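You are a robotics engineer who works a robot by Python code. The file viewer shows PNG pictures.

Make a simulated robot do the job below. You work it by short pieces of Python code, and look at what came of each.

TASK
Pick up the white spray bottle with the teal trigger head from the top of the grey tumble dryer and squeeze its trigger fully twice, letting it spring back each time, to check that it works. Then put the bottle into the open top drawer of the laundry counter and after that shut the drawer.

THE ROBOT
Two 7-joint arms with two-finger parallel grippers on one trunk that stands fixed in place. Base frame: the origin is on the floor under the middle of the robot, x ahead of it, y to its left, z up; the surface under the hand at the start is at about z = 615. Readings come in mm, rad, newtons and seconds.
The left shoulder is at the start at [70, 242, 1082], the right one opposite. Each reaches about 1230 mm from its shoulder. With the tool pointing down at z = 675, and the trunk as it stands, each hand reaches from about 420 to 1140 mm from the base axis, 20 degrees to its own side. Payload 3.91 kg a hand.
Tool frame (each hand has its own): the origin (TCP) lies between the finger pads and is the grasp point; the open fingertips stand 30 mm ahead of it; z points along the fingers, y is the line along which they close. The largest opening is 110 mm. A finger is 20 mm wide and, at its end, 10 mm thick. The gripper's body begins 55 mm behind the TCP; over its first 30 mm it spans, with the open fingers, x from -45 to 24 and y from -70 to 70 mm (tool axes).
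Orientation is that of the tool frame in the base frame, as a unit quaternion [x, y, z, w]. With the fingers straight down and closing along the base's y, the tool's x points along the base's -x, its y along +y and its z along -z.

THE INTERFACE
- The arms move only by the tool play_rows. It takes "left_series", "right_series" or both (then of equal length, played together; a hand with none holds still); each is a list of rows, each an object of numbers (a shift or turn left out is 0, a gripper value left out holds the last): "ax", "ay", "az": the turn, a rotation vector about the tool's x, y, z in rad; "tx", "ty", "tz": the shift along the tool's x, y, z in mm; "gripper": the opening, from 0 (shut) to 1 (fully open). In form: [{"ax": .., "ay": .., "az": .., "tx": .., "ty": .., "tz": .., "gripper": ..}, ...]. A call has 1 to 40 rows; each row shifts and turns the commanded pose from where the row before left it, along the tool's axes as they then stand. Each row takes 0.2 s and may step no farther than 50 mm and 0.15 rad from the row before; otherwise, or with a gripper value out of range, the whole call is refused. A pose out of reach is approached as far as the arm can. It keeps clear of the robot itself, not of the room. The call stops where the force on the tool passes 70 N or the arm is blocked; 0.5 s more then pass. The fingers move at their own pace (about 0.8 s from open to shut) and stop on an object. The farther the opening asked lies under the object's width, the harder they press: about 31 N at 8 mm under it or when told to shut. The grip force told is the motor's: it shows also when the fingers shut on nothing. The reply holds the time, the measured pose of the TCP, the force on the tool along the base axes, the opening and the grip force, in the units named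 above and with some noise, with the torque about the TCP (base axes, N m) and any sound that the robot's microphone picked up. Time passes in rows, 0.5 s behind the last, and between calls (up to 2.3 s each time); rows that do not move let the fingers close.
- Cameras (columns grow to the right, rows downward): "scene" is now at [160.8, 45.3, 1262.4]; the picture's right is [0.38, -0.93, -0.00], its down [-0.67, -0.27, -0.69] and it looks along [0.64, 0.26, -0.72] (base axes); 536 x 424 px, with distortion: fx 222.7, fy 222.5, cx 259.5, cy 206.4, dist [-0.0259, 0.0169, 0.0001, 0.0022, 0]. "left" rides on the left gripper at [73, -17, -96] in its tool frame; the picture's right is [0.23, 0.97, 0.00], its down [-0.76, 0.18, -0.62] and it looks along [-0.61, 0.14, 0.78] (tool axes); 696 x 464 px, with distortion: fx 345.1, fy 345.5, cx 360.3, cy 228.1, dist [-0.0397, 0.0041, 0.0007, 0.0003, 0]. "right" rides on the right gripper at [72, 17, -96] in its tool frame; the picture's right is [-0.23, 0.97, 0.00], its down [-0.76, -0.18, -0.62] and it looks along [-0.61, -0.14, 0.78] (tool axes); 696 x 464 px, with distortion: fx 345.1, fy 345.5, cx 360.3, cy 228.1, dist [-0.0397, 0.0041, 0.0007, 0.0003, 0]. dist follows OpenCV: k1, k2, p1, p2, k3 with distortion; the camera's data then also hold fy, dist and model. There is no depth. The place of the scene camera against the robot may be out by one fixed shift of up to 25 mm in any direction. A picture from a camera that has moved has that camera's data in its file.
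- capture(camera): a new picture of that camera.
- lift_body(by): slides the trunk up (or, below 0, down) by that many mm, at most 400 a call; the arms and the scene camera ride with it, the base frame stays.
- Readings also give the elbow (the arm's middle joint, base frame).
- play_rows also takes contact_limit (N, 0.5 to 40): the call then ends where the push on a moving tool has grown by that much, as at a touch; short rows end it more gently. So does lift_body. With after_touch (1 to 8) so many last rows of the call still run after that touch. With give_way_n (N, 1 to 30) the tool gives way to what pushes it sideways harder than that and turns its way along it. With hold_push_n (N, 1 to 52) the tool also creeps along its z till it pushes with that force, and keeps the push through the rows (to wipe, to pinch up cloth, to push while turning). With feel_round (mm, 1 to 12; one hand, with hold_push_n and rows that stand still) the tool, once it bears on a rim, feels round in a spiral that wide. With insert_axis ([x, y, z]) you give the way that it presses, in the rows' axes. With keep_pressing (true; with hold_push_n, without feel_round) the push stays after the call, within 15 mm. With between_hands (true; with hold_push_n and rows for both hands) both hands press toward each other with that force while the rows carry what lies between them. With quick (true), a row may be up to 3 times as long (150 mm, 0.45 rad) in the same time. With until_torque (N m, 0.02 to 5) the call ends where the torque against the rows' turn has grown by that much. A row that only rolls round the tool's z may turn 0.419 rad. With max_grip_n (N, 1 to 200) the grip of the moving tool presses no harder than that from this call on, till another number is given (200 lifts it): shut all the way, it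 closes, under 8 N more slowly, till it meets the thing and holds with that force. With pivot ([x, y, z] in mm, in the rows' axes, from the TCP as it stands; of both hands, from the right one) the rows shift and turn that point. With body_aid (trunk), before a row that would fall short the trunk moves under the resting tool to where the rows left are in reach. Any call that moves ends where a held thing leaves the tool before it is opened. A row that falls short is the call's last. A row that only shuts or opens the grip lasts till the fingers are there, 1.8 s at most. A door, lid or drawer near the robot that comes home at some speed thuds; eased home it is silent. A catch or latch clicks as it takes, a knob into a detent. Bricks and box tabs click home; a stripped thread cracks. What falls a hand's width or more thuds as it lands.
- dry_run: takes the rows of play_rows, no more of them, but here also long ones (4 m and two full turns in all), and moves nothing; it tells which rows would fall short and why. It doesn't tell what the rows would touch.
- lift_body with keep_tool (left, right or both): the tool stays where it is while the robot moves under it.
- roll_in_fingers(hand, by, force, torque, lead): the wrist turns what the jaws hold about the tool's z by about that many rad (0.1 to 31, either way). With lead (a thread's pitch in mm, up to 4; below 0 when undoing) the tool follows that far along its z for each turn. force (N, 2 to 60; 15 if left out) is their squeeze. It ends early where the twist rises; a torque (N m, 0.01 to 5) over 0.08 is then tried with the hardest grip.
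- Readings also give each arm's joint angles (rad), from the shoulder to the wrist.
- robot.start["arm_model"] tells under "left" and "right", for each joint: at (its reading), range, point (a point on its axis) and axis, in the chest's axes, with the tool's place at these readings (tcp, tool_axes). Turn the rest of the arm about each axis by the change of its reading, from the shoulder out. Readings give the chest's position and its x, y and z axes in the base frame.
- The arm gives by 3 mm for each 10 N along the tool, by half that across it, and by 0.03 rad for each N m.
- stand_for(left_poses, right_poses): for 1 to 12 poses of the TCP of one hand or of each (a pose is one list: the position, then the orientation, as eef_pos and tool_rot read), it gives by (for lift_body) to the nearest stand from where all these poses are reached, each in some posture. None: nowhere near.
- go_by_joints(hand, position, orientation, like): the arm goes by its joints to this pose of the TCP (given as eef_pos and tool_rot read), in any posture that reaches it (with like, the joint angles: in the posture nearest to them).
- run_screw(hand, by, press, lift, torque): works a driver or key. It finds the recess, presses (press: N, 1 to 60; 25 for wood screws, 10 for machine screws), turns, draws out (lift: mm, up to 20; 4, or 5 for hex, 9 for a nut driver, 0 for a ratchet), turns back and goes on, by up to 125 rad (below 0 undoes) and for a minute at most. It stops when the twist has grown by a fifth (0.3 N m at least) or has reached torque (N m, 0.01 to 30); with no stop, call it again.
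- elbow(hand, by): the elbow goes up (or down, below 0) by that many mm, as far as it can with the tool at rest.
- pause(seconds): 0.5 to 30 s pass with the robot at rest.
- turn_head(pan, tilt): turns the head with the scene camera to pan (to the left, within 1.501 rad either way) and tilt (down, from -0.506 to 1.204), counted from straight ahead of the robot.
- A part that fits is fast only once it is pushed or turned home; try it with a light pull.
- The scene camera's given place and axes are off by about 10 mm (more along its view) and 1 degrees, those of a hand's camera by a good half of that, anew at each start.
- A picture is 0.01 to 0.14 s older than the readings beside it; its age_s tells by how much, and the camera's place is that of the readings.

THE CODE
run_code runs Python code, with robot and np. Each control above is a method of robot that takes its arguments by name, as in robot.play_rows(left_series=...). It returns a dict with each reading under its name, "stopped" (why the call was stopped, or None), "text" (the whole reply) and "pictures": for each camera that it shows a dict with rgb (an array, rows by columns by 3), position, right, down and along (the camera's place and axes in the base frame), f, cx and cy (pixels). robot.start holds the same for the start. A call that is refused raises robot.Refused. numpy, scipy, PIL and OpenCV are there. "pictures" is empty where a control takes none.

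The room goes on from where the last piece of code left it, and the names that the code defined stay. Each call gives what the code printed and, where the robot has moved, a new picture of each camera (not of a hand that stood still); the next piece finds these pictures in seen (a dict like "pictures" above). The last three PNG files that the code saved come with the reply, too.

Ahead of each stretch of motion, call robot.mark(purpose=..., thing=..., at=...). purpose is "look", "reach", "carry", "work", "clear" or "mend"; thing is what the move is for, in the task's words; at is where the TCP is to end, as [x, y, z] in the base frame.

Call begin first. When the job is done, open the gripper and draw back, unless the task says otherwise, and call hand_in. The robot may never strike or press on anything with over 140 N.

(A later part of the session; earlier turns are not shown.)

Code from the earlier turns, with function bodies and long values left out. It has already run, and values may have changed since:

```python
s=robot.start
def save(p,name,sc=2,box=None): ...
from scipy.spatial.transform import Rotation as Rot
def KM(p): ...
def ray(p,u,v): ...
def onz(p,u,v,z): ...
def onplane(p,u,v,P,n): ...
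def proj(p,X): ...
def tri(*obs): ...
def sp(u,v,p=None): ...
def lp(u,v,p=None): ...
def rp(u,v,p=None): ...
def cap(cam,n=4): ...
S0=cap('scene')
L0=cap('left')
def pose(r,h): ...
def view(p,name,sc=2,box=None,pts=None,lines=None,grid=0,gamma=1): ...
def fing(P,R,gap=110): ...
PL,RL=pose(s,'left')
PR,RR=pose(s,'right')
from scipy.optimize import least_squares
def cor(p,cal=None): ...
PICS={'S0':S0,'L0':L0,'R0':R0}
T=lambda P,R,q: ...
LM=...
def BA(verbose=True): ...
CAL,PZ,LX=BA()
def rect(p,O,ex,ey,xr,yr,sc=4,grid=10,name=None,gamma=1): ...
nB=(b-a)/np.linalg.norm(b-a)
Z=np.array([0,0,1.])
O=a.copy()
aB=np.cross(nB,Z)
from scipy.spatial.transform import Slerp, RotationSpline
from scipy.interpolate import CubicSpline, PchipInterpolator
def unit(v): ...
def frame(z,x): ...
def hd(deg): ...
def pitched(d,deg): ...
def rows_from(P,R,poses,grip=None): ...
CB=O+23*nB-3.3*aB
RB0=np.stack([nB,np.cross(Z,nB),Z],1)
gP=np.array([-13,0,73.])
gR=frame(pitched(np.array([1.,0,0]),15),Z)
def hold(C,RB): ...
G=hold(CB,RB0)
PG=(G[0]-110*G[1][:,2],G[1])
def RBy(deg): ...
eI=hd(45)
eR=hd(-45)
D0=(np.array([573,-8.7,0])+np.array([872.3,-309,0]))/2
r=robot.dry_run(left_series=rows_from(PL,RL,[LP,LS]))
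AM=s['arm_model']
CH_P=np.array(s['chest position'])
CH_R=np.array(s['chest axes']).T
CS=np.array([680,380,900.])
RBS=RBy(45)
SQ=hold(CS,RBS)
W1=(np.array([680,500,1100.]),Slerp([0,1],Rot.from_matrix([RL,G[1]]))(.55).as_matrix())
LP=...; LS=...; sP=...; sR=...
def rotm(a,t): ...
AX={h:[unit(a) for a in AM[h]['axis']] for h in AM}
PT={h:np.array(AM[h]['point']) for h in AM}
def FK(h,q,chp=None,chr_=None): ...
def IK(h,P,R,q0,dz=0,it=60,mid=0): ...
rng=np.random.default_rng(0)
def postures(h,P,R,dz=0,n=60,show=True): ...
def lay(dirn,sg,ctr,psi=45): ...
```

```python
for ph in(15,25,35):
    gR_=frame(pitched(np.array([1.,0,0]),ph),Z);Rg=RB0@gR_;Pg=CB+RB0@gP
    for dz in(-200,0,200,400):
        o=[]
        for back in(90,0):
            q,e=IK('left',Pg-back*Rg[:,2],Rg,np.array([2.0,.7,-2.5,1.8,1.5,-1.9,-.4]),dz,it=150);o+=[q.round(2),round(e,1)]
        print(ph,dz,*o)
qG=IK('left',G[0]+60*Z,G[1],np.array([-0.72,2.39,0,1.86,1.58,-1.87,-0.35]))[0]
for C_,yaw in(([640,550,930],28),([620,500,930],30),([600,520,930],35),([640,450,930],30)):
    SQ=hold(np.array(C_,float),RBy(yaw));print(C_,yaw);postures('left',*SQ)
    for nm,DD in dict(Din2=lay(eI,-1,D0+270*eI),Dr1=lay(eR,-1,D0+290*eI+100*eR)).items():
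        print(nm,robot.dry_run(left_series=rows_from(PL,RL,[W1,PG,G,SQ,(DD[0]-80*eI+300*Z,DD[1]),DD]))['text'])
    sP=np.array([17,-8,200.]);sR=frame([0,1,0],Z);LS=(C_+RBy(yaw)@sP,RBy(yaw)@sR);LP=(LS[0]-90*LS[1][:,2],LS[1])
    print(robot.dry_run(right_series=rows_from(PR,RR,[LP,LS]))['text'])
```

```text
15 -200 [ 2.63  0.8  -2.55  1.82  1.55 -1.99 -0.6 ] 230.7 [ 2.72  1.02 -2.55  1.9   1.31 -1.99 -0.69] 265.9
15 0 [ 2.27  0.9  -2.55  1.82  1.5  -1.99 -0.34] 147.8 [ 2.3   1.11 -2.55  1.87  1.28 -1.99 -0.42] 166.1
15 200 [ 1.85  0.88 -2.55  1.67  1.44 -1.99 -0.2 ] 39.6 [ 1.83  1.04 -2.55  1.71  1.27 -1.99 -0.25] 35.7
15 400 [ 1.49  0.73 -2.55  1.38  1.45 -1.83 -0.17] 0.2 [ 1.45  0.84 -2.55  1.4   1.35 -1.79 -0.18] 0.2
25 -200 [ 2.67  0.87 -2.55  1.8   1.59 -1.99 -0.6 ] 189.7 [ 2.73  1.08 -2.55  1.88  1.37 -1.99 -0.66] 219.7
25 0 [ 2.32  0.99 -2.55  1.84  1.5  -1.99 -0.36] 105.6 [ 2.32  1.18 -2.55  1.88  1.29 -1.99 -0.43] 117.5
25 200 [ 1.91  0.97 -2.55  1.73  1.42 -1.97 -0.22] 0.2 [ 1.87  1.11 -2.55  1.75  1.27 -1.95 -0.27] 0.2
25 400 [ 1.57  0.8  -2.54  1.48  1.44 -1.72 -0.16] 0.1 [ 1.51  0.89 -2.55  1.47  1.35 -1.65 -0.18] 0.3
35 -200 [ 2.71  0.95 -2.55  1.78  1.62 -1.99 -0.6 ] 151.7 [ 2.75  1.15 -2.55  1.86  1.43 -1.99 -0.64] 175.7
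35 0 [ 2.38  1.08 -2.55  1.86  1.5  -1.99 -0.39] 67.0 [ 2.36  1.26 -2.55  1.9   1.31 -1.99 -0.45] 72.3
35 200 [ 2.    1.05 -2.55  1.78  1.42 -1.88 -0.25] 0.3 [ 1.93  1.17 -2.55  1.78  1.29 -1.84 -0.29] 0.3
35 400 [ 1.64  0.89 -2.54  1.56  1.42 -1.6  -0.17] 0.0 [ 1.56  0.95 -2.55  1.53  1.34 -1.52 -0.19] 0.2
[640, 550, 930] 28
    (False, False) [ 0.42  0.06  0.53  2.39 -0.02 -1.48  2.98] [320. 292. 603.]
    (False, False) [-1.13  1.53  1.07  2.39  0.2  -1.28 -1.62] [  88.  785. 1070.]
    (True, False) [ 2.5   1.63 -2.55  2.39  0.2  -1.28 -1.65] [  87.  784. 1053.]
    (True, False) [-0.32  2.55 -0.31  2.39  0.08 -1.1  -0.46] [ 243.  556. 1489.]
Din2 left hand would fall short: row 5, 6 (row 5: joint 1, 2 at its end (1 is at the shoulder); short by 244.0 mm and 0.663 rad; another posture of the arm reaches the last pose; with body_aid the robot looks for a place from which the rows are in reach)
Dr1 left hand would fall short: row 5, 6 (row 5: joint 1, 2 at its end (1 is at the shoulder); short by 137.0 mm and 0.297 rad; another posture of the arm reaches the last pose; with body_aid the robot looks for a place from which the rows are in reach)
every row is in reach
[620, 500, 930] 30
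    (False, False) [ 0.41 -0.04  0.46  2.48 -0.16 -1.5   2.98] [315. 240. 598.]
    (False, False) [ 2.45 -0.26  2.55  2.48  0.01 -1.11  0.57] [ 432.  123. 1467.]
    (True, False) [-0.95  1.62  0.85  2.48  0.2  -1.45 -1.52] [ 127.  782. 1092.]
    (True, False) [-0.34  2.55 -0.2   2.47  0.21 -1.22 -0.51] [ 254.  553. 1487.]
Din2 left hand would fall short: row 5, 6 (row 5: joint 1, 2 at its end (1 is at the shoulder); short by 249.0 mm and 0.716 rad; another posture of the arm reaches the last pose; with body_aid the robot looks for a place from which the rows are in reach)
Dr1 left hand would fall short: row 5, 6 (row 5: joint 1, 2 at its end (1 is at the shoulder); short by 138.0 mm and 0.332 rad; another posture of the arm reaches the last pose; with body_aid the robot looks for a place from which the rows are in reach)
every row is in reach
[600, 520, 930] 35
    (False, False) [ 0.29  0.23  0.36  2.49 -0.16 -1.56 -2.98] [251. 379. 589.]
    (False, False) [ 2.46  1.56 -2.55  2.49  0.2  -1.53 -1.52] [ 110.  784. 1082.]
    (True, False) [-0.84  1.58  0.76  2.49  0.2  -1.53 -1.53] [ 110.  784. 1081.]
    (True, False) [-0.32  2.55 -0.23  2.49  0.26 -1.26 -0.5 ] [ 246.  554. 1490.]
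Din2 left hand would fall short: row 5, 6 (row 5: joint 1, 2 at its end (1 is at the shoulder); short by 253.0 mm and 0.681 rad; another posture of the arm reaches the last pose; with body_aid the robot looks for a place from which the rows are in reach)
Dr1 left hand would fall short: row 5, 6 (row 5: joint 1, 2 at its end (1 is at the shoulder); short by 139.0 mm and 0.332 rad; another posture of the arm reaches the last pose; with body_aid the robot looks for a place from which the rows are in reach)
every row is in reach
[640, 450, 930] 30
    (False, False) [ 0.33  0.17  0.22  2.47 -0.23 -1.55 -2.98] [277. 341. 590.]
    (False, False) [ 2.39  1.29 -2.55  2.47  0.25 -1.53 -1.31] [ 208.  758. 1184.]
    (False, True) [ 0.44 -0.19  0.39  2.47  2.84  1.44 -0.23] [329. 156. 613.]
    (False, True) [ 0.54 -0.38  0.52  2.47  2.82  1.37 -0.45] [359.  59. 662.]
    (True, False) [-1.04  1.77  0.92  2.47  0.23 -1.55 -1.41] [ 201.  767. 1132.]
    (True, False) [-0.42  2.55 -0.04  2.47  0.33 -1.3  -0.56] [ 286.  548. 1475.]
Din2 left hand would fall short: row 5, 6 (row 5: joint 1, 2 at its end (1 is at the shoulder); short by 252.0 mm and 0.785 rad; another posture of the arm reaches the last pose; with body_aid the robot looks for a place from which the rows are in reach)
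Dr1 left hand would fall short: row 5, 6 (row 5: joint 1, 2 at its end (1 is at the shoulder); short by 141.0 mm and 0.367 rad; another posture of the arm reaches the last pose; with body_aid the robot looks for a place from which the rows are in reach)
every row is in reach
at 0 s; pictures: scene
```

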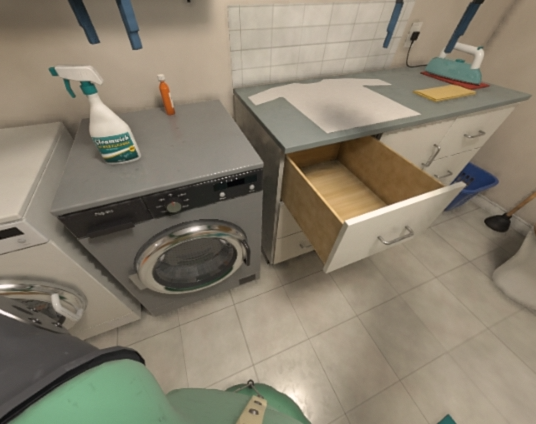

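```python
robot.mark(purpose='look',thing='white spray bottle on the grey tumble dryer',at=[float(x) for x in PL])
r=robot.turn_head(pan=0.68,tilt=0.36);print(r['text'])
_cap=cap
def cap(cam,n=3):
    p=_cap(cam,n);p['cam']=cam;return p
S1=cap('scene');view(cor(S1),'a.png',3,lines=fing(PL,RL)+fing(PR,RR)+[[CB,CB+264*Z]],pts=[LX[k] for k in LX])
```

```text
time_s: 1.3
left_eef_pos: [562.1, 550.4, 1195.6]
left_tool_rot: [0.0, 1.0, -0.001, -0.001]
left_ft_force: [1.2, 0.4, 0.0]
left_wrist_torque: [0.0, 0.05, 0.0]
left_finger_gap: 109.8
left_grasp_force: 0.0
left_joint angles: [0.072, 2.012, 0.234, 1.944, 2.091, -1.669, 0.438]
left_elbow: [89.6, 728.7, 1319.8]
right_eef_pos: [833.6, -34.8, 1190.3]
right_tool_rot: [0.0, 1.0, -0.002, -0.001]
right_ft_force: [0.3, 0.4, -0.1]
right_wrist_torque: [0.03, 0.01, 0.01]
right_finger_gap: 109.9
right_grasp_force: 0.0
right_joint angles: [1.726, 0.393, -1.208, 1.419, -1.489, 2.004, -2.07]
right_elbow: [575.9, -416.5, 1174.8]
trunk travel left (down, up): [-527.0, 413.0]
chest position: [9.2, 4.3, 1081.0]
chest axes: [[1.0, 0.0, -0.0083], [0.0, 1.0, -0.0033], [0.0083, 0.0033, 1.0]]
head pan, tilt: [0.681, 0.358]
at 1 s; pictures: scene, a.png
```

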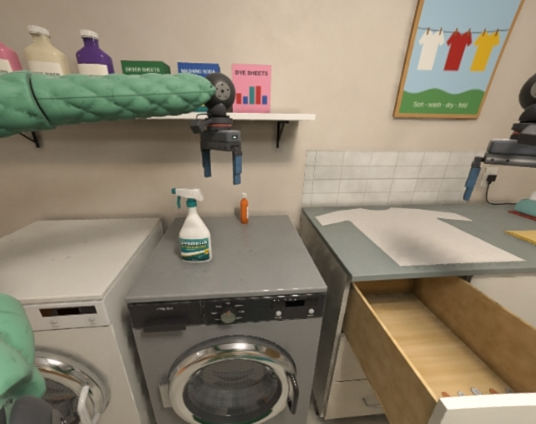

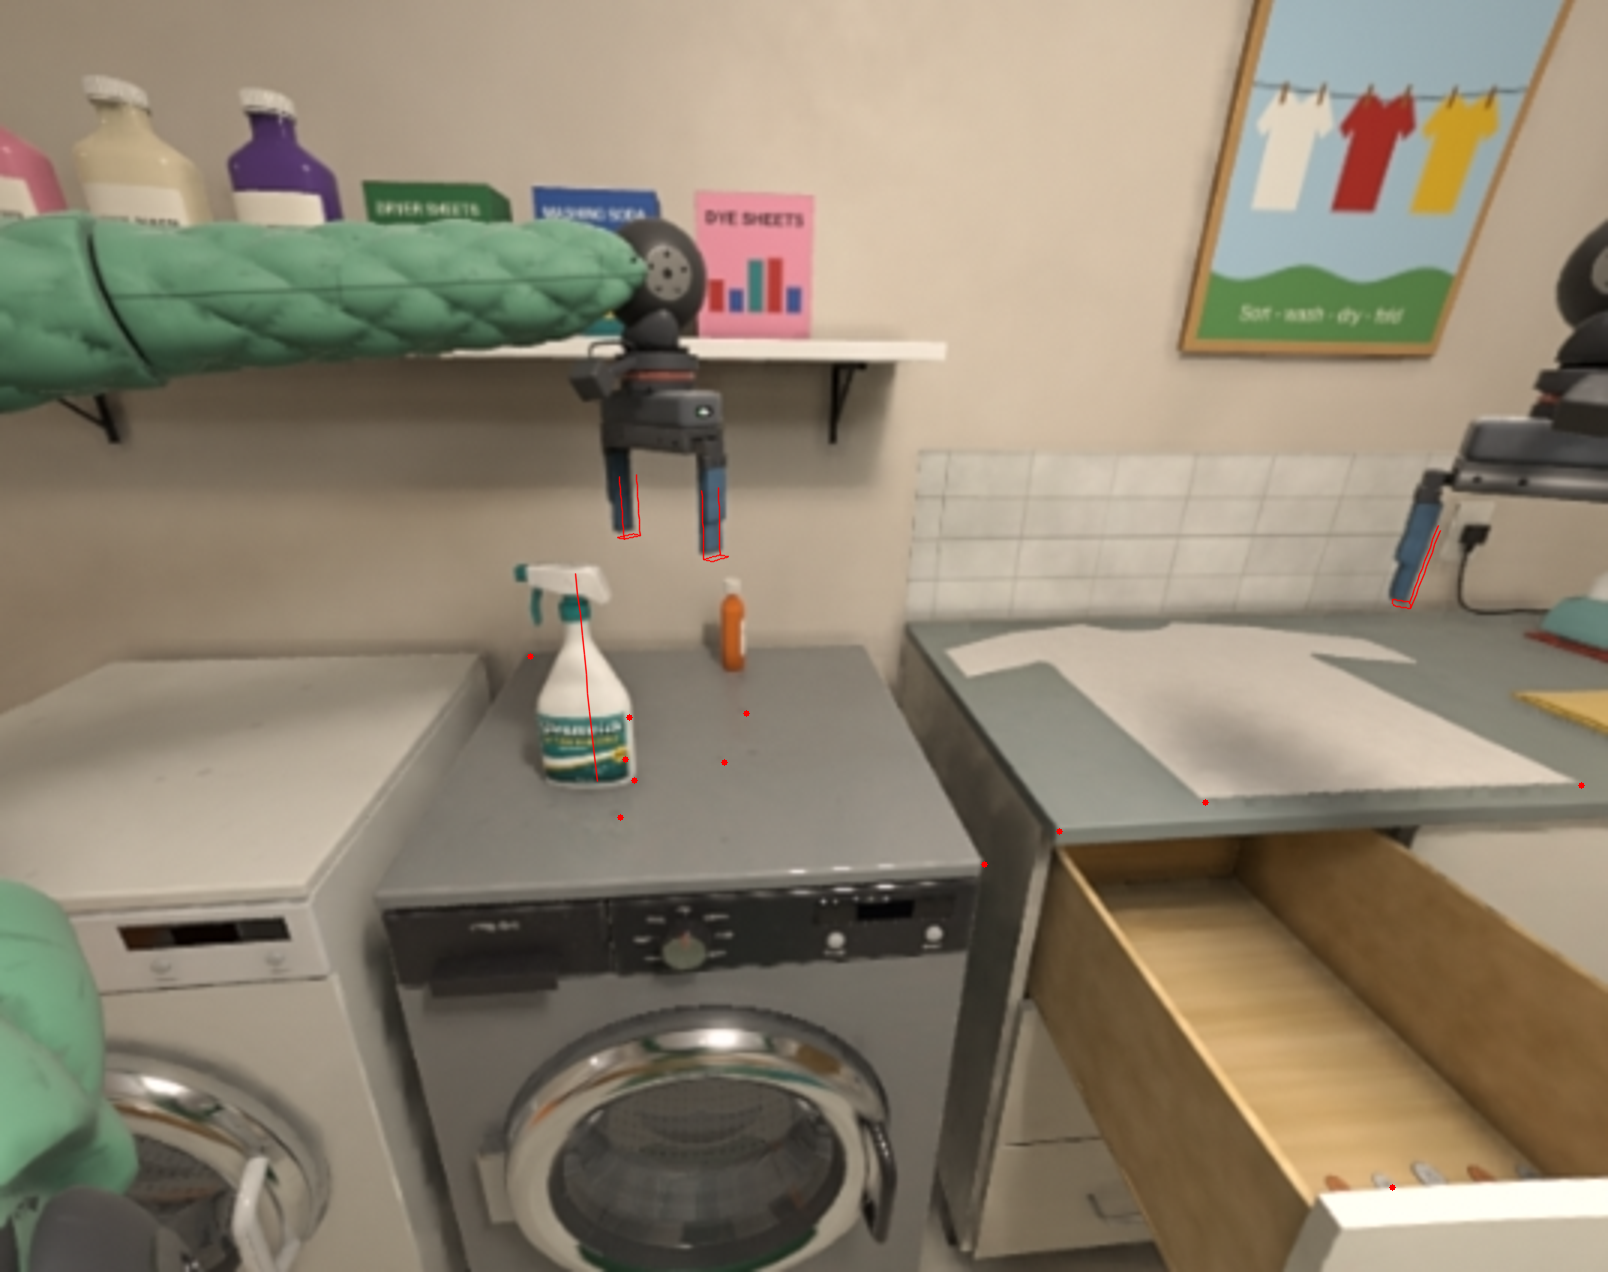

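```python
ST=r
def path(keys,n=None,v=35,w=.12,ease=(True,True)):
    Ps=np.array([k[0] for k in keys],float);Rs=Rot.from_matrix([k[1] for k in keys])
    d=[max(np.linalg.norm(Ps[i+1]-Ps[i])/v,(Rs[i].inv()*Rs[i+1]).magnitude()/w,1e-3) for i in range(len(keys)-1)]
    t=np.r_[0,np.cumsum(d)]
    n=n or int(np.ceil(t[-1]))+2*sum(ease)
    sp=np.ones(n);m=min(3,n//2)
    for i in range(m):
        if ease[0]: sp[i]=(i+.7)/(m+.7)
        if ease[1]: sp[n-1-i]=(i+.5)/(m+.7)
    u=np.cumsum(sp)/sp.sum()*t[-1];u[-1]=t[-1]
    fp=PchipInterpolator(t,Ps) if len(keys)==2 else CubicSpline(t,Ps,bc_type='natural')
    fr=Slerp(t,Rs)
    return [(fp(x),fr(x).as_matrix()) for x in u]
def brief(r):
    print('t',r['time_s'],'stopped',r['stopped'])
    for h in('left','right'):
        print(h,r[h+'_eef_pos'],r[h+'_tool_rot'],'F',r[h+'_ft_force'],'T',r[h+'_wrist_torque'],'gap',r[h+'_finger_gap'],r[h+'_grasp_force']);print('    q',r[h+'_joint angles'],'elbow',r[h+'_elbow'])
    for k in r:
        if k not in s: print(k,':',r[k])
    print('chest',r['chest position'])
def play(left=None,right=None,gl=None,gr=None,dry=False,**kw):
    global ST
    a={}
    if left: a['left_series']=rows_from(*pose(ST,'left'),left,gl)
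    if right: a['right_series']=rows_from(*pose(ST,'right'),right,gr)
    if dry: t=robot.dry_run(**a)['text'];print(t);return t=='every row is in reach'
    ST=robot.play_rows(**a,**kw);brief(ST);return ST
def mark(p,t,at): robot.mark(purpose=p,thing=t,at=[round(float(x),1) for x in at])
PG=(G[0]-100*G[1][:,2],G[1])
l0=pose(ST,'left');r0=pose(ST,'right')
W1=((l0[0]+PG[0])/2-15*nB,Slerp([0,1],Rot.from_matrix([l0[1],G[1]]))(.5).as_matrix())
pl=path([l0,W1,PG])
RSQ=RBy(30)@frame([0,1,0],Z)
R1=(np.array([775,15,1185.]),Slerp([0,1],Rot.from_matrix([r0[1],RSQ]))(.33).as_matrix())
pr=path([r0,R1],len(pl));print(len(pl),PG[0])
if play(pl,pr,dry=True):
    mark('reach','white spray bottle',PG[0]);play(pl,pr)
```

```text
17 [619.856 605.525 948.882]
every row is in reach
t 5.7 stopped None
left [618.6, 605.0, 950.1] [0.344, 0.716, 0.262, -0.548] F [-0.4, 0.8, -0.1] T [-0.01, 0.0, -0.01] gap 109.8 0.1
    q [-0.756, 2.487, 0.129, 1.836, 1.698, -1.937, -0.333] elbow [392.7, 566.5, 1369.6]
right [774.1, 14.1, 1186.8] [0.133, 0.955, 0.135, -0.227] F [0.7, 0.3, 0.7] T [-0.02, -0.04, 0.01] gap 109.9 0.1
    q [1.822, 0.436, -1.421, 1.417, -0.845, 1.747, -1.717] elbow [559.1, -438.6, 1214.0]
left joints allow a turn about the tool's z of : [2.618, -3.316]
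right joints allow a turn about the tool's z of : [5.411, -1.396]
chest [11.1, 2.4, 1082.3]
at 6 s; pictures: scene, right, left
```

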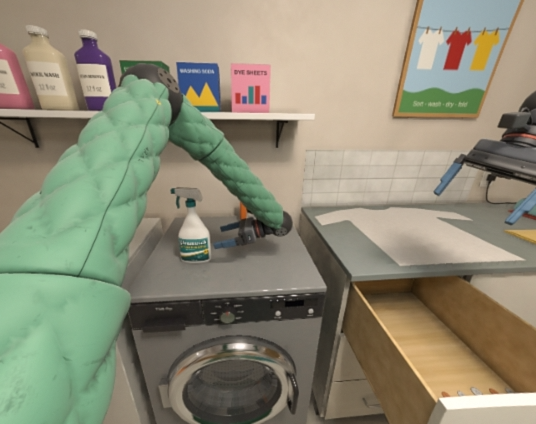

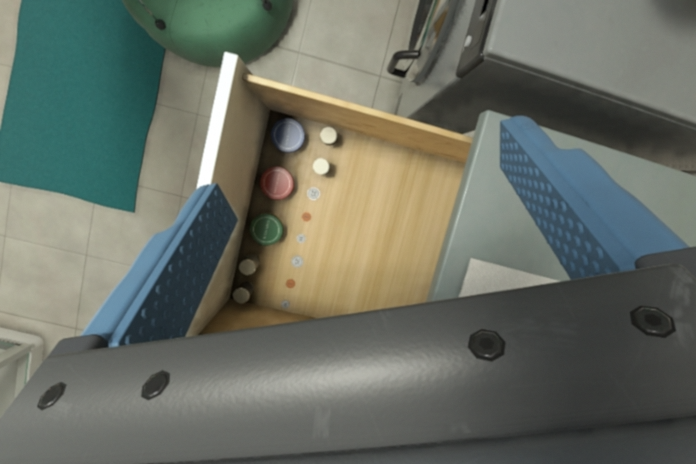

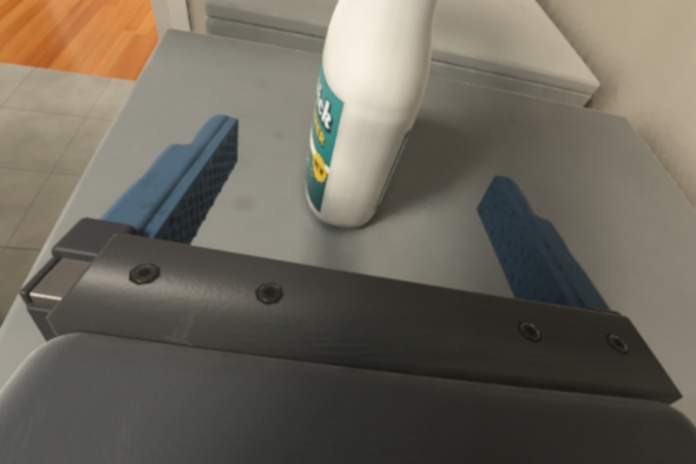

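```python
L1=cap('left');R1p=cap('right');S2=cap('scene');ST1=ST
def ring(C,RB,z,a=54,b=31.5,n=2.6):
    t=np.linspace(0,2*np.pi,41);c,s_=np.cos(t),np.sin(t)
    return C+np.stack([a*np.sign(c)*np.abs(c)**(2/n),b*np.sign(s_)*np.abs(s_)**(2/n),0*t+z],1)@RB.T
view(cor(L1),'a.png',5,(260,0,480,250),lines=[ring(CB,RB0,z) for z in(0,14,98)],pts=[LX[k] for k in LX],grid=10,gamma=1.2)
view(cor(R1p),'b.png',4,(190,30,520,340),pts=[LX[k] for k in LX],grid=10)
view(cor(L1),'c.png',2,pts=[LX[k] for k in LX]+[[302.7,687.1,850]],grid=20)
```

```text
Traceback (most recent call last):
  File "code14", line 6, in <module>
    view(cor(L1),'a.png',5,(260,0,480,250),lines=[ring(CB,RB0,z) for z in(0,14,98)],pts=[LX[k] for k in LX],grid=10,gamma=1.2)
    ~~~~^^^^^^^^^^^^^^^^^^^^^^^^^^^^^^^^^^^^^^^^^^^^^^^^^^^^^^^^^^^^^^^^^^^^^^^^^^^^^^^^^^^^^^^^^^^^^^^^^^^^^^^^^^^^^^^^^^^^^^
  File "code3", line 25, in view
    for uv in proj(p,pts): cv2.circle(im,f(uv),3,(255,0,0),-1)
                           ~~~~~~~~~~^^^^^^^^^^^^^^^^^^^^^^^^^
cv2.error: OpenCV(4.12.0) :-1: error: (-5:Bad argument) in function 'circle'
> Overload resolution failed:
>  - Can't parse 'center'. Sequence item with index 0 has a wrong type
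>  - Can't parse 'center'. Sequence item with index 0 has a wrong type
at 6 s; pictures: none, as the robot has not moved
```

```python
def vis(p,X):
    X=np.array(X,float);C=X-p['position'];z=C@p['along']
    return X[(z>5)&(np.abs(C@p['right'])<1.4*z)&(np.abs(C@p['down'])<1.2*z)]
pts=[LX[k] for k in LX]+[[302.7,687.1,850],[560.3,-19.4,849.6],[573,-8.7,849.6]]
view(cor(L1),'a.png',5,(260,0,480,250),lines=[ring(CB,RB0,z) for z in(0,14,98)],pts=vis(L1,pts),grid=10,gamma=1.2)
view(cor(R1p),'b.png',4,(190,30,520,340),pts=vis(R1p,pts),grid=10)
view(cor(L1),'c.png',2,pts=vis(L1,pts),grid=20)
```

```text
at 6 s; pictures: a.png, b.png, c.png
```

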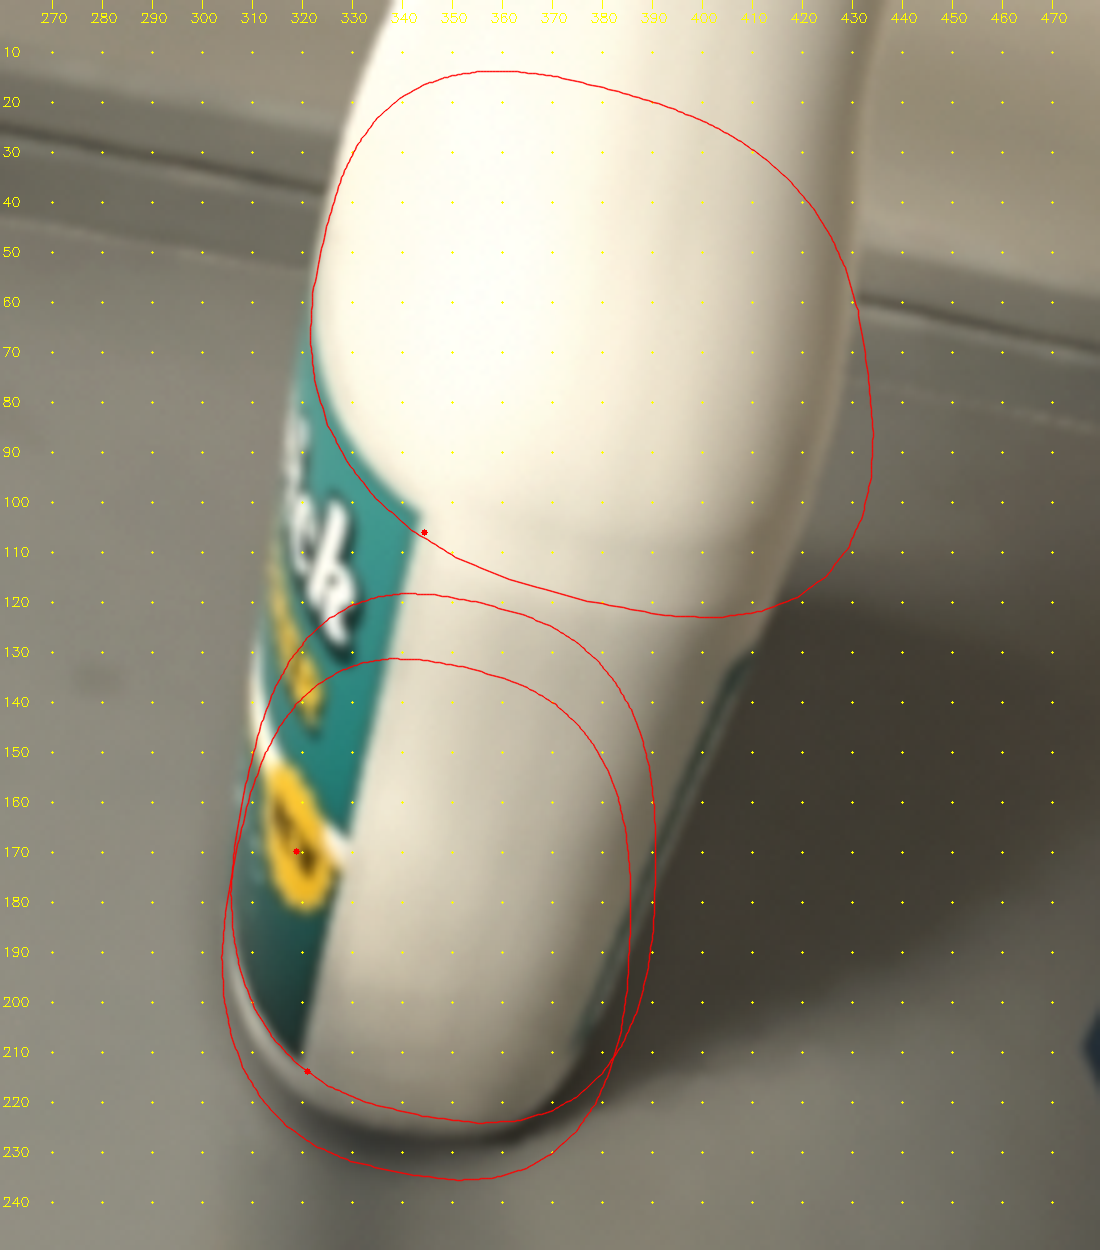

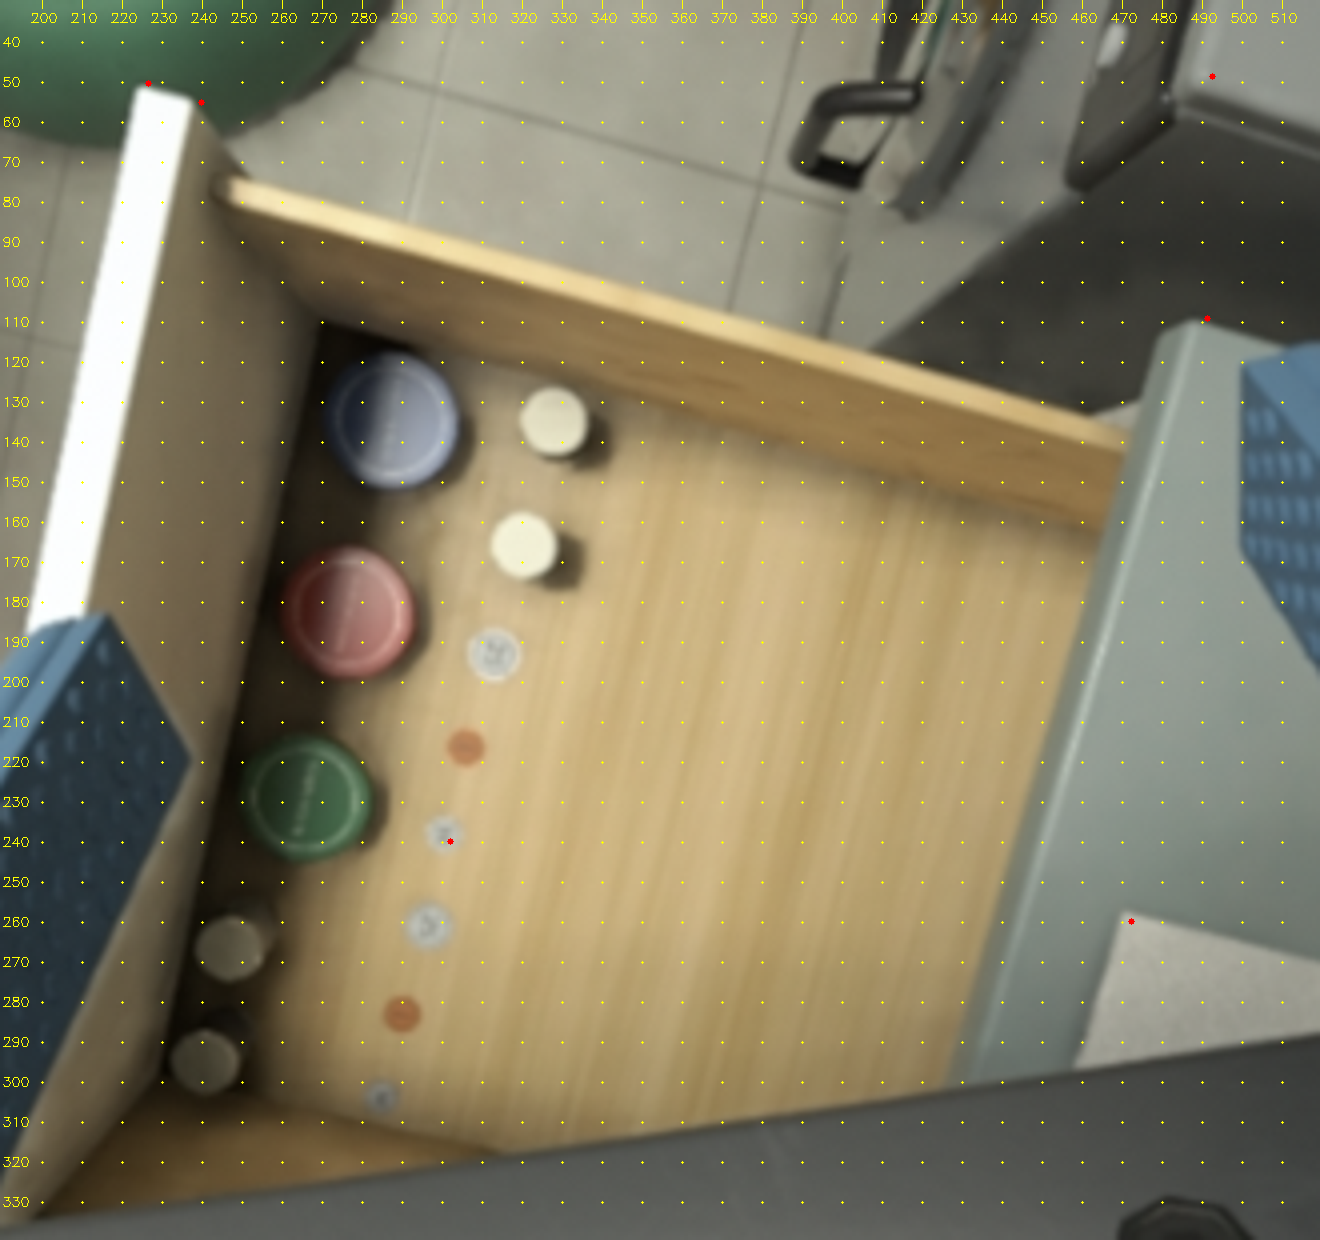

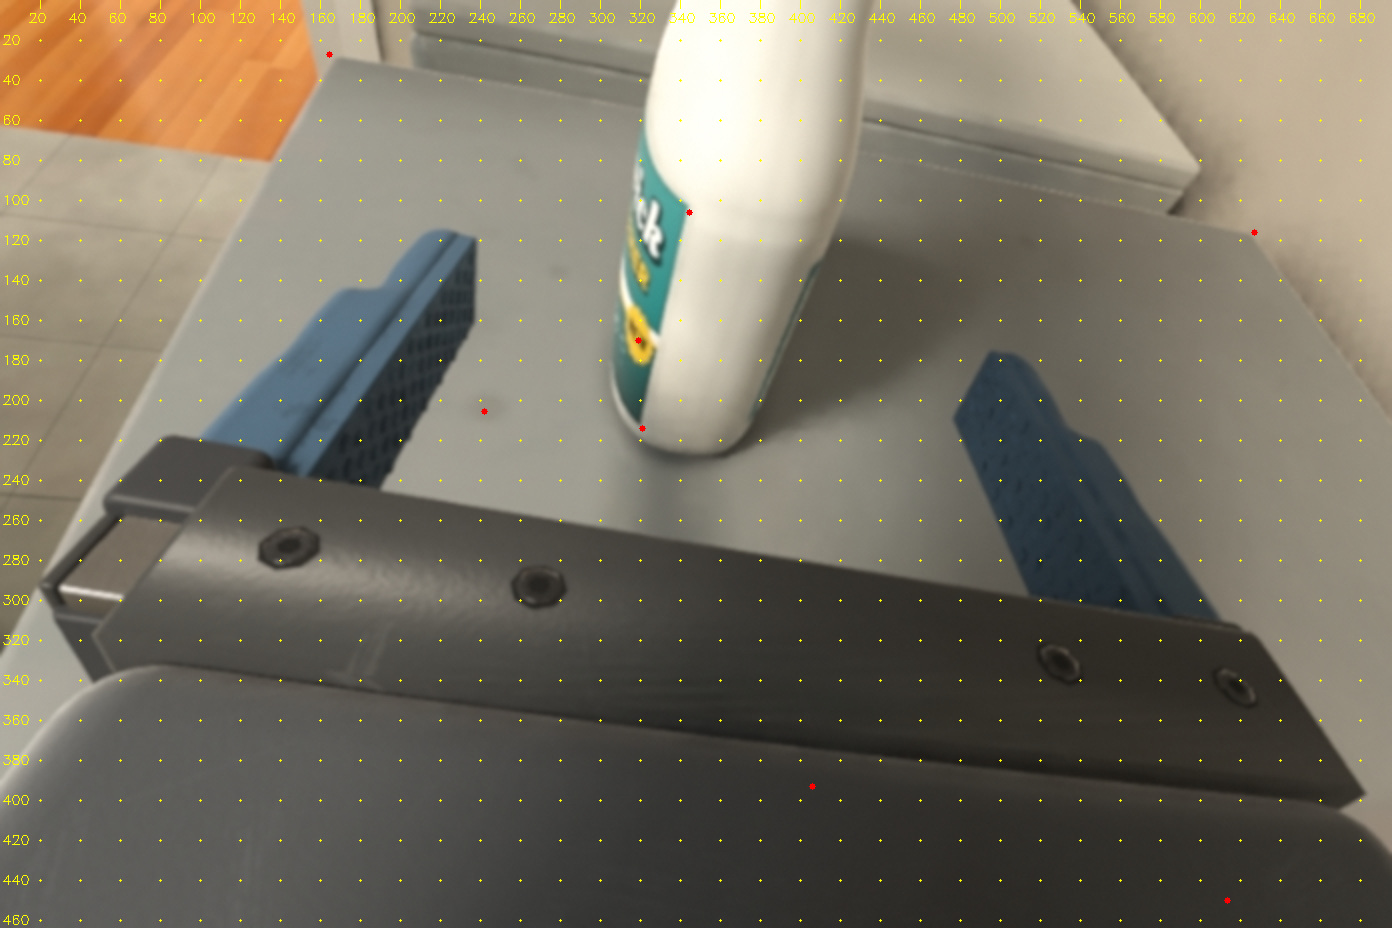

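```python
PICS.update(L1=L1,R1=R1p)
for n,o in dict(labTR=('L1',343.7,102.2),yel=('L1',318.8,167),labBR=('L1',319.6,212),spot1=('L1',243.5,204),dryBL=('L1',624,116.5),sh1=('R1',470.3,257.3),coin1=('R1',300.5,238),cntFL=('R1',488,109)).items(): LM[n][0].append(o)
LM['dryFR'][0].append(('R1',486.5,53))
LM.update(dryFL=([('S0',50,211),('L1',168,28.5)],'dry'),drFLo=([('S0',348,225.3),('R1',223.5,50.8)],'dr'),drFLi=([('S0',344.3,220.3),('R1',237.5,54.5)],'dr'),
 coin2=([('R0',309,44),('R1',296.6,261)],'bot'),coin3=([('R0',296,68),('R1',290,283)],'bot'),coin4=([('R0',285.5,89.5),('R1',284.7,304)],'bot'),
 j1=([('R0',252.5,32),('R1',246.5,266.5)],None),j2=([('R0',240,64),('R1',240.5,294.7)],None))
CAL,PZ,LX=BA()
Sc,Lc,L1c,R1c=cor(S0),cor(L0),cor(L1),cor(R1p);zt=PZ['dry']
lab=[(Lc,453.8,83.3),(Lc,460,72.5),(Lc,470,64),(Lc,490,51.3),(Lc,510,41),(Lc,530,33),(Lc,545,30.5),(L1c,343.7,102.2),(L1c,330,89),(L1c,324,77)]
zl=LX['labTR'][2];E=np.array([onz(*a,zl) for a in lab])
sil=[(L1c,410,130),(L1c,394,170),(L1c,313,110),(L1c,307,160),(Lc,448,90),(Sc,135,142),(Sc,96.5,147)]
def fb(x):
    C=np.array([x[0],x[1],0]);RB=RBy(x[2]);a,b,n=x[3:]
    e=(E-C)@RB;r=list(((np.abs(e[:,0]/a)**n+np.abs(e[:,1]/b)**n)**(1/n)-1)*35)
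    for p,u,v in sil:
        o,d=ray(p,u,v);m=unit(np.cross(d,Z));mm=m@RB;q=n/(n-1)
        r.append((abs((o-C)@m)-(abs(a*mm[0])**q+abs(b*mm[1])**q)**(1/q))*(.4 if p is Sc else 1))
    return r
o=least_squares(fb,[CB[0],CB[1],128.7,54,29,2.6]);print(o.x,np.round(o.fun,1));BF=o.x
a=onz(Lc,558.5,173,1114);b=onz(Lc,682.5,129,1114);print(np.degrees(np.arctan2(*(b-a)[1::-1])),(a-np.r_[BF[:2],zt])@RBy(BF[2]))
```

```text
cost 36.52122916067092 {'dry': np.float64(848.4267007622569), 'cnt': np.float64(877.7814108824343), 'dr': np.float64(851.077694749887), 'bot': np.float64(615.2412278372644)}
scene [ 2.599 -9.064 -3.049] [-0.069 -0.503 -1.191]
left [-3.571  5.568 -4.11 ] [-0.774  0.25  -0.082]
right [1.016 0.159 8.649] [-0.238  0.147 -0.035]
dryFR [720.2 269.7 846.2]
dryBL [ 698.9 1088.4  848.4]
spot1 [524.8 614.6 849.5]
spot2 [680.9 603.4 849.2]
spot3 [792.8 667.7 849.2]
cntFL [781.3 221.7 876.9]
sh1 [933.6 115.  878.9]
sh2 [1262.1 -208.1  877.6]
drFRo [ 862.3 -315.6  850.6]
drFRi [ 873.3 -304.8  850.8]
h1 [1386.1 -355.1  703.4]
h2 [1383.3 -355.2  592.9]
h3 [1524.  -493.   460.2]
h4 [1614.  -576.5  451.8]
labTR [569.1 642.2 949.7]
yel [559.7 644.4 897.3]
labBR [568.9 642.5 864.1]
coin1 [ 828.8 -101.4  615.2]
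dryFL [301.5 691.7 847.3]
drFLo [561.  -20.4 851.3]
drFLi [573.   -8.8 851.6]
coin2 [ 865.2 -132.4  615.2]
coin3 [ 897.3 -167.7  615.2]
coin4 [ 928.9 -199.8  615.2]
j1 [ 827.6 -233.7  577. ]
j2 [ 875.5 -285.9  558.6]
[('L0', 'known', array([ 0.3, -1.1])), ('R0', 'known', array([ 0.1, -2. ])), ('R0', 'known', array([1.2, 0.2])), ('R0', 'known', array([-0.9,  1.6])), ('S0', 'known', array([ 1.1, -0.3])), ('R1', 'dryFR', array([ 1.8, -0.2])), ('R1', 'coin2', array([0.1, 1. ])), ('R1', 'coin3', array([0.2, 1.1])), ('R1', 'j1', array([1.3, 0.6])), ('R1', 'j2', array([1.1, 0.6]))]
[548.274 690.413 129.971  53.747  28.939   2.663] [ 0.2  0.1 -0.8 -0.8 -0.1  0.2 -0.2  0.1  0.2  0.3 -0.3  0.4  0.9  0.2  0.2 -0.9  0.1]
128.6333768325909 [-25.329  -2.451 265.573]
at 6 s; pictures: none, as the robot has not moved
```

```python
CB=np.array([548.5,690.5,849.]);RB0=RBy(129.3);gP=np.array([-12.5,0,73.]);G=hold(CB,RB0)
pl=path([pose(ST,'left'),G],v=22)
mark('reach','white spray bottle',G[0]);play(pl,gl=np.linspace(1,.78,len(pl)))
L2=cap('left');P_,R_=pose(ST,'left');print((P_-CB)@RB0)
view(cor(L2),'a.png',2,lines=[ring(CB,RB0,z,53.7,29) for z in(15,100.7)]+fing(P_,R_,ST['left_finger_gap']))
```

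```text
t 7.8 stopped None
left [557.1, 682.2, 921.7] [0.34, 0.716, 0.262, -0.55] F [0.5, -0.2, 0.6] T [0.02, 0.06, -0.01] gap 85.9 0.0
    q [-0.689, 2.379, -0.012, 1.89, 1.574, -1.881, -0.335] elbow [347.6, 618.9, 1360.5]
right [774.4, 14.4, 1186.5] [0.133, 0.955, 0.135, -0.227] F [-0.6, -0.2, 0.2] T [-0.05, 0.01, 0.01] gap 109.9 0.0
    q [1.822, 0.436, -1.421, 1.417, -0.845, 1.749, -1.719] elbow [559.1, -438.6, 1214.0]
left joints allow a turn about the tool's z of : [2.618, -3.316]
chest [10.8, 3.1, 1079.8]
[-11.87   -1.398  72.7  ]
at 8 s; pictures: scene, left, a.png
```

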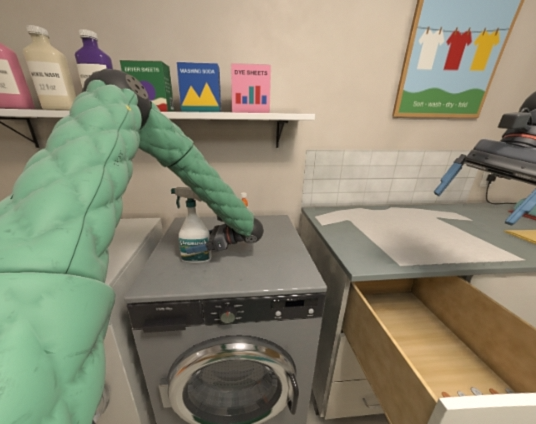

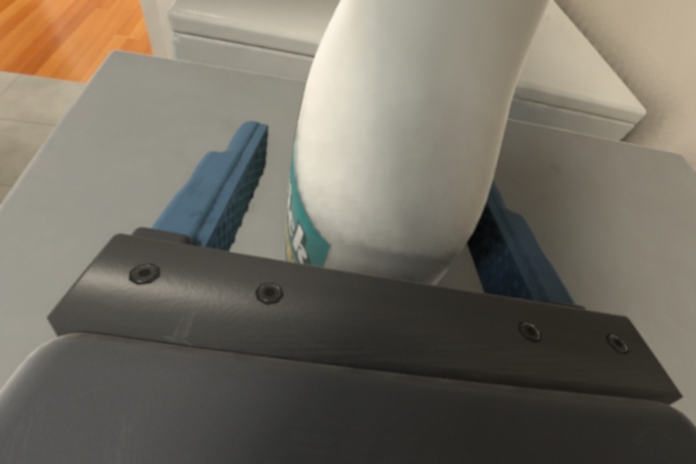

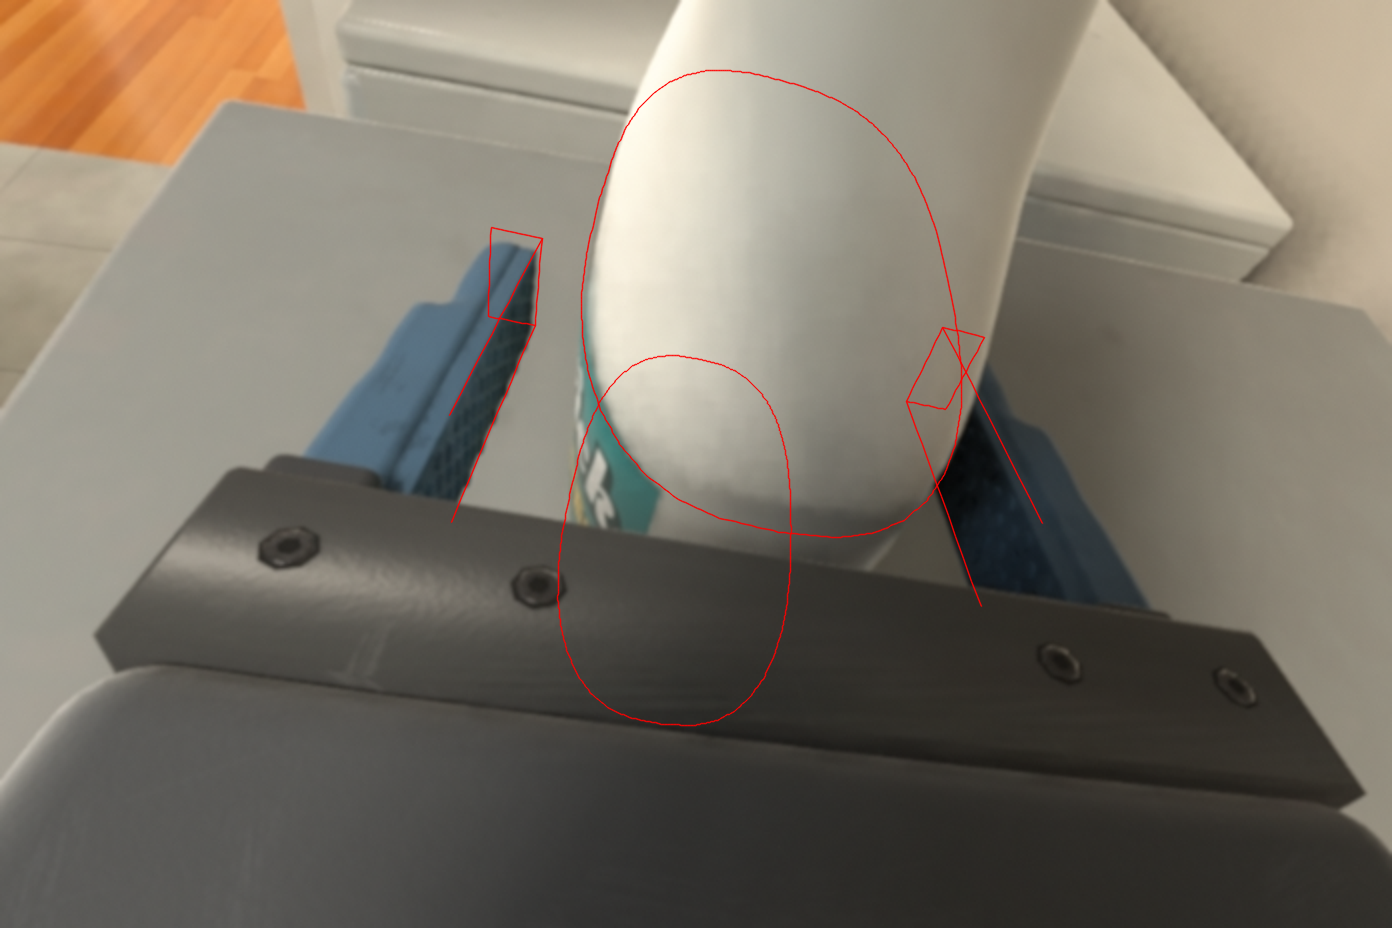

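```python
ST=robot.play_rows(left_series=[{'gripper':.62,'ty':-.8},{'gripper':.5},{'gripper':.35},{'gripper':.2}]);brief(ST)
P_,R_=pose(ST,'left');gP=np.array([((P_-CB)@RB0)[0],0,P_[2]-CB[2]]);print(gP)
def laypose(I,z,psi=40,Rr=0,head_up=0):
    n=pitched(eI,psi);up=-eR;RBD=np.stack([n,np.cross(up,n),up],1)
    RBD=Rot.from_rotvec(unit(np.cross(up,Z))*np.radians(head_up)).as_matrix()@RBD
    C=D0+I*eI+(Rr+62)*eR+Z*z-70*RBD[:,2]
    return C,RBD
def jsim(h,q0,q1,n=11,show=True):
    a=FK(h,q0)[0];b=FK(h,q1)[0];dv=0
    for t in np.linspace(0,1,n):
        p,R,pts,_=FK(h,q0+(q1-q0)*t);u=np.clip((p-a)@(b-a)/((b-a)@(b-a)),0,1);d=np.linalg.norm(p-a-u*(b-a));dv=max(dv,d)
        if show: print('   ',round(t,2),p.round(),'dev',round(d),'up',(R@gR.T)[:,2].round(2),'n',(R@gR.T)[:,0].round(2),'elb',pts[3].round())
    return dv
qG=np.array(ST['left_joint angles'])
DU=hold(*laypose(220,1000,20));qD,e=IK('left',*DU,np.array([1.9,.5,-2.2,1.8,.9,-1.1,.7]));print(qD,e,FK('left',qD)[2][3])
for C_,yaw in(([680,480,900],35),([660,520,920],30)):
    SQ=hold(np.array(C_,float),RBy(yaw));q=qG.copy()
    for p in path([G,SQ]): q,e=IK('left',*p,q)
    print(C_,q,e);jsim('left',q,qD)
```

```text
t 9.4 stopped None
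left [557.4, 680.2, 922.4] [0.339, 0.717, 0.264, -0.55] F [1.4, 1.6, 0.6] T [0.09, -0.09, -0.04] gap 56.6 30.9
    q [-0.686, 2.379, -0.014, 1.895, 1.573, -1.881, -0.328] elbow [343.8, 617.4, 1361.7]
right [774.4, 14.3, 1186.5] [0.132, 0.955, 0.133, -0.228] F [-0.9, 0.3, 1.0] T [-0.02, -0.02, -0.03] gap 109.9 0.1
    q [1.822, 0.436, -1.421, 1.417, -0.845, 1.749, -1.719] elbow [559.1, -438.6, 1214.0]
left_mean force : [1.07, 0.97, 1.26]
right_mean force : [0.02, 0.12, 0.39]
left joints allow a turn about the tool's z of : [2.618, -3.316]
chest [10.9, 3.1, 1079.8]
[-13.608   0.     73.4  ]
[ 2.035  0.081 -2.207  1.583  0.894 -1.513  0.639] 0.024612605016944622 [ 564.38   257.007 1304.632]
[680, 480, 900] [-0.529  2.538 -0.006  2.355  0.372 -1.315 -0.551] 0.03067115930085802
    0.0 [669. 472. 973.] dev 0 up [ 0. -0.  1.] n [0.82 0.57 0.  ] elb [ 327.  550. 1447.]
    0.1 [ 622.  637. 1004.] dev 174 up [-0.27  0.18  0.95] n [ 0.55  0.83 -0.  ] elb [ 200.  655. 1410.]
    0.2 [566. 739. 955.] dev 286 up [-0.51  0.3   0.81] n [ 0.3   0.94 -0.16] elb [ 108.  731. 1315.]
    0.3 [550. 761. 855.] dev 334 up [-0.69  0.38  0.62] n [ 0.14  0.91 -0.4 ] elb [  75.  775. 1187.]
    0.4 [589. 704. 753.] dev 330 up [-0.79  0.44  0.44] n [ 0.09  0.78 -0.62] elb [ 109.  784. 1060.]
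    0.5 [669. 584. 689.] dev 306 up [-0.82  0.5   0.28] n [ 0.12  0.63 -0.77] elb [200. 757. 968.]
    0.6 [758. 429. 682.] dev 302 up [-0.8   0.57  0.17] n [ 0.18  0.51 -0.84] elb [324. 698. 933.]
    0.7 [829. 269. 725.] dev 269 up [-0.76  0.64  0.11] n [ 0.27  0.47 -0.84] elb [449. 612. 963.]
    0.8 [873. 128. 798.] dev 200 up [-0.72  0.69  0.08] n [ 0.4   0.5  -0.77] elb [ 544.  505. 1052.]
    0.9 [897.  20. 891.] dev 111 up [-0.7   0.71  0.06] n [ 0.54  0.58 -0.61] elb [ 585.  384. 1175.]
    1.0 [ 911.  -54. 1005.] dev 0 up [-0.71  0.71  0.  ] n [ 0.66  0.66 -0.34] elb [ 564.  257. 1305.]
[660, 520, 920] [-0.384  2.476 -0.162  2.38   0.206 -1.188 -0.579] 0.03514961277630339
    0.0 [648. 513. 993.] dev 0 up [ 0. -0.  1.] n [0.87 0.5  0.  ] elb [ 262.  582. 1459.]
    0.1 [604. 655. 999.] dev 149 up [-0.25  0.22  0.94] n [ 0.64  0.77 -0.01] elb [ 151.  677. 1397.]
    0.2 [565. 735. 937.] dev 243 up [-0.49  0.38  0.79] n [ 0.42  0.89 -0.17] elb [  81.  744. 1289.]
    0.3 [567. 740. 838.] dev 286 up [-0.66  0.48  0.58] n [ 0.28  0.87 -0.39] elb [  70.  779. 1161.]
    0.4 [616. 673. 747.] dev 296 up [-0.75  0.54  0.39] n [ 0.24  0.76 -0.6 ] elb [ 120.  782. 1044.]
    0.5 [696. 552. 695.] dev 305 up [-0.78  0.59  0.23] n [ 0.25  0.62 -0.74] elb [219. 751. 964.]
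    0.6 [778. 402. 695.] dev 309 up [-0.76  0.64  0.13] n [ 0.29  0.51 -0.81] elb [341. 691. 940.]
    0.7 [840. 251. 738.] dev 268 up [-0.72  0.69  0.08] n [ 0.36  0.47 -0.81] elb [460. 605. 977.]
    0.8 [879. 119. 809.] dev 198 up [-0.69  0.72  0.07] n [ 0.45  0.5  -0.74] elb [ 548.  500. 1064.]
    0.9 [900.  17. 897.] dev 108 up [-0.68  0.73  0.05] n [ 0.57  0.58 -0.59] elb [ 585.  381. 1182.]
    1.0 [ 911.  -54. 1005.] dev 0 up [-0.71  0.71  0.  ] n [ 0.66  0.66 -0.34] elb [ 564.  257. 1305.]
at 9 s; pictures: scene, left
```

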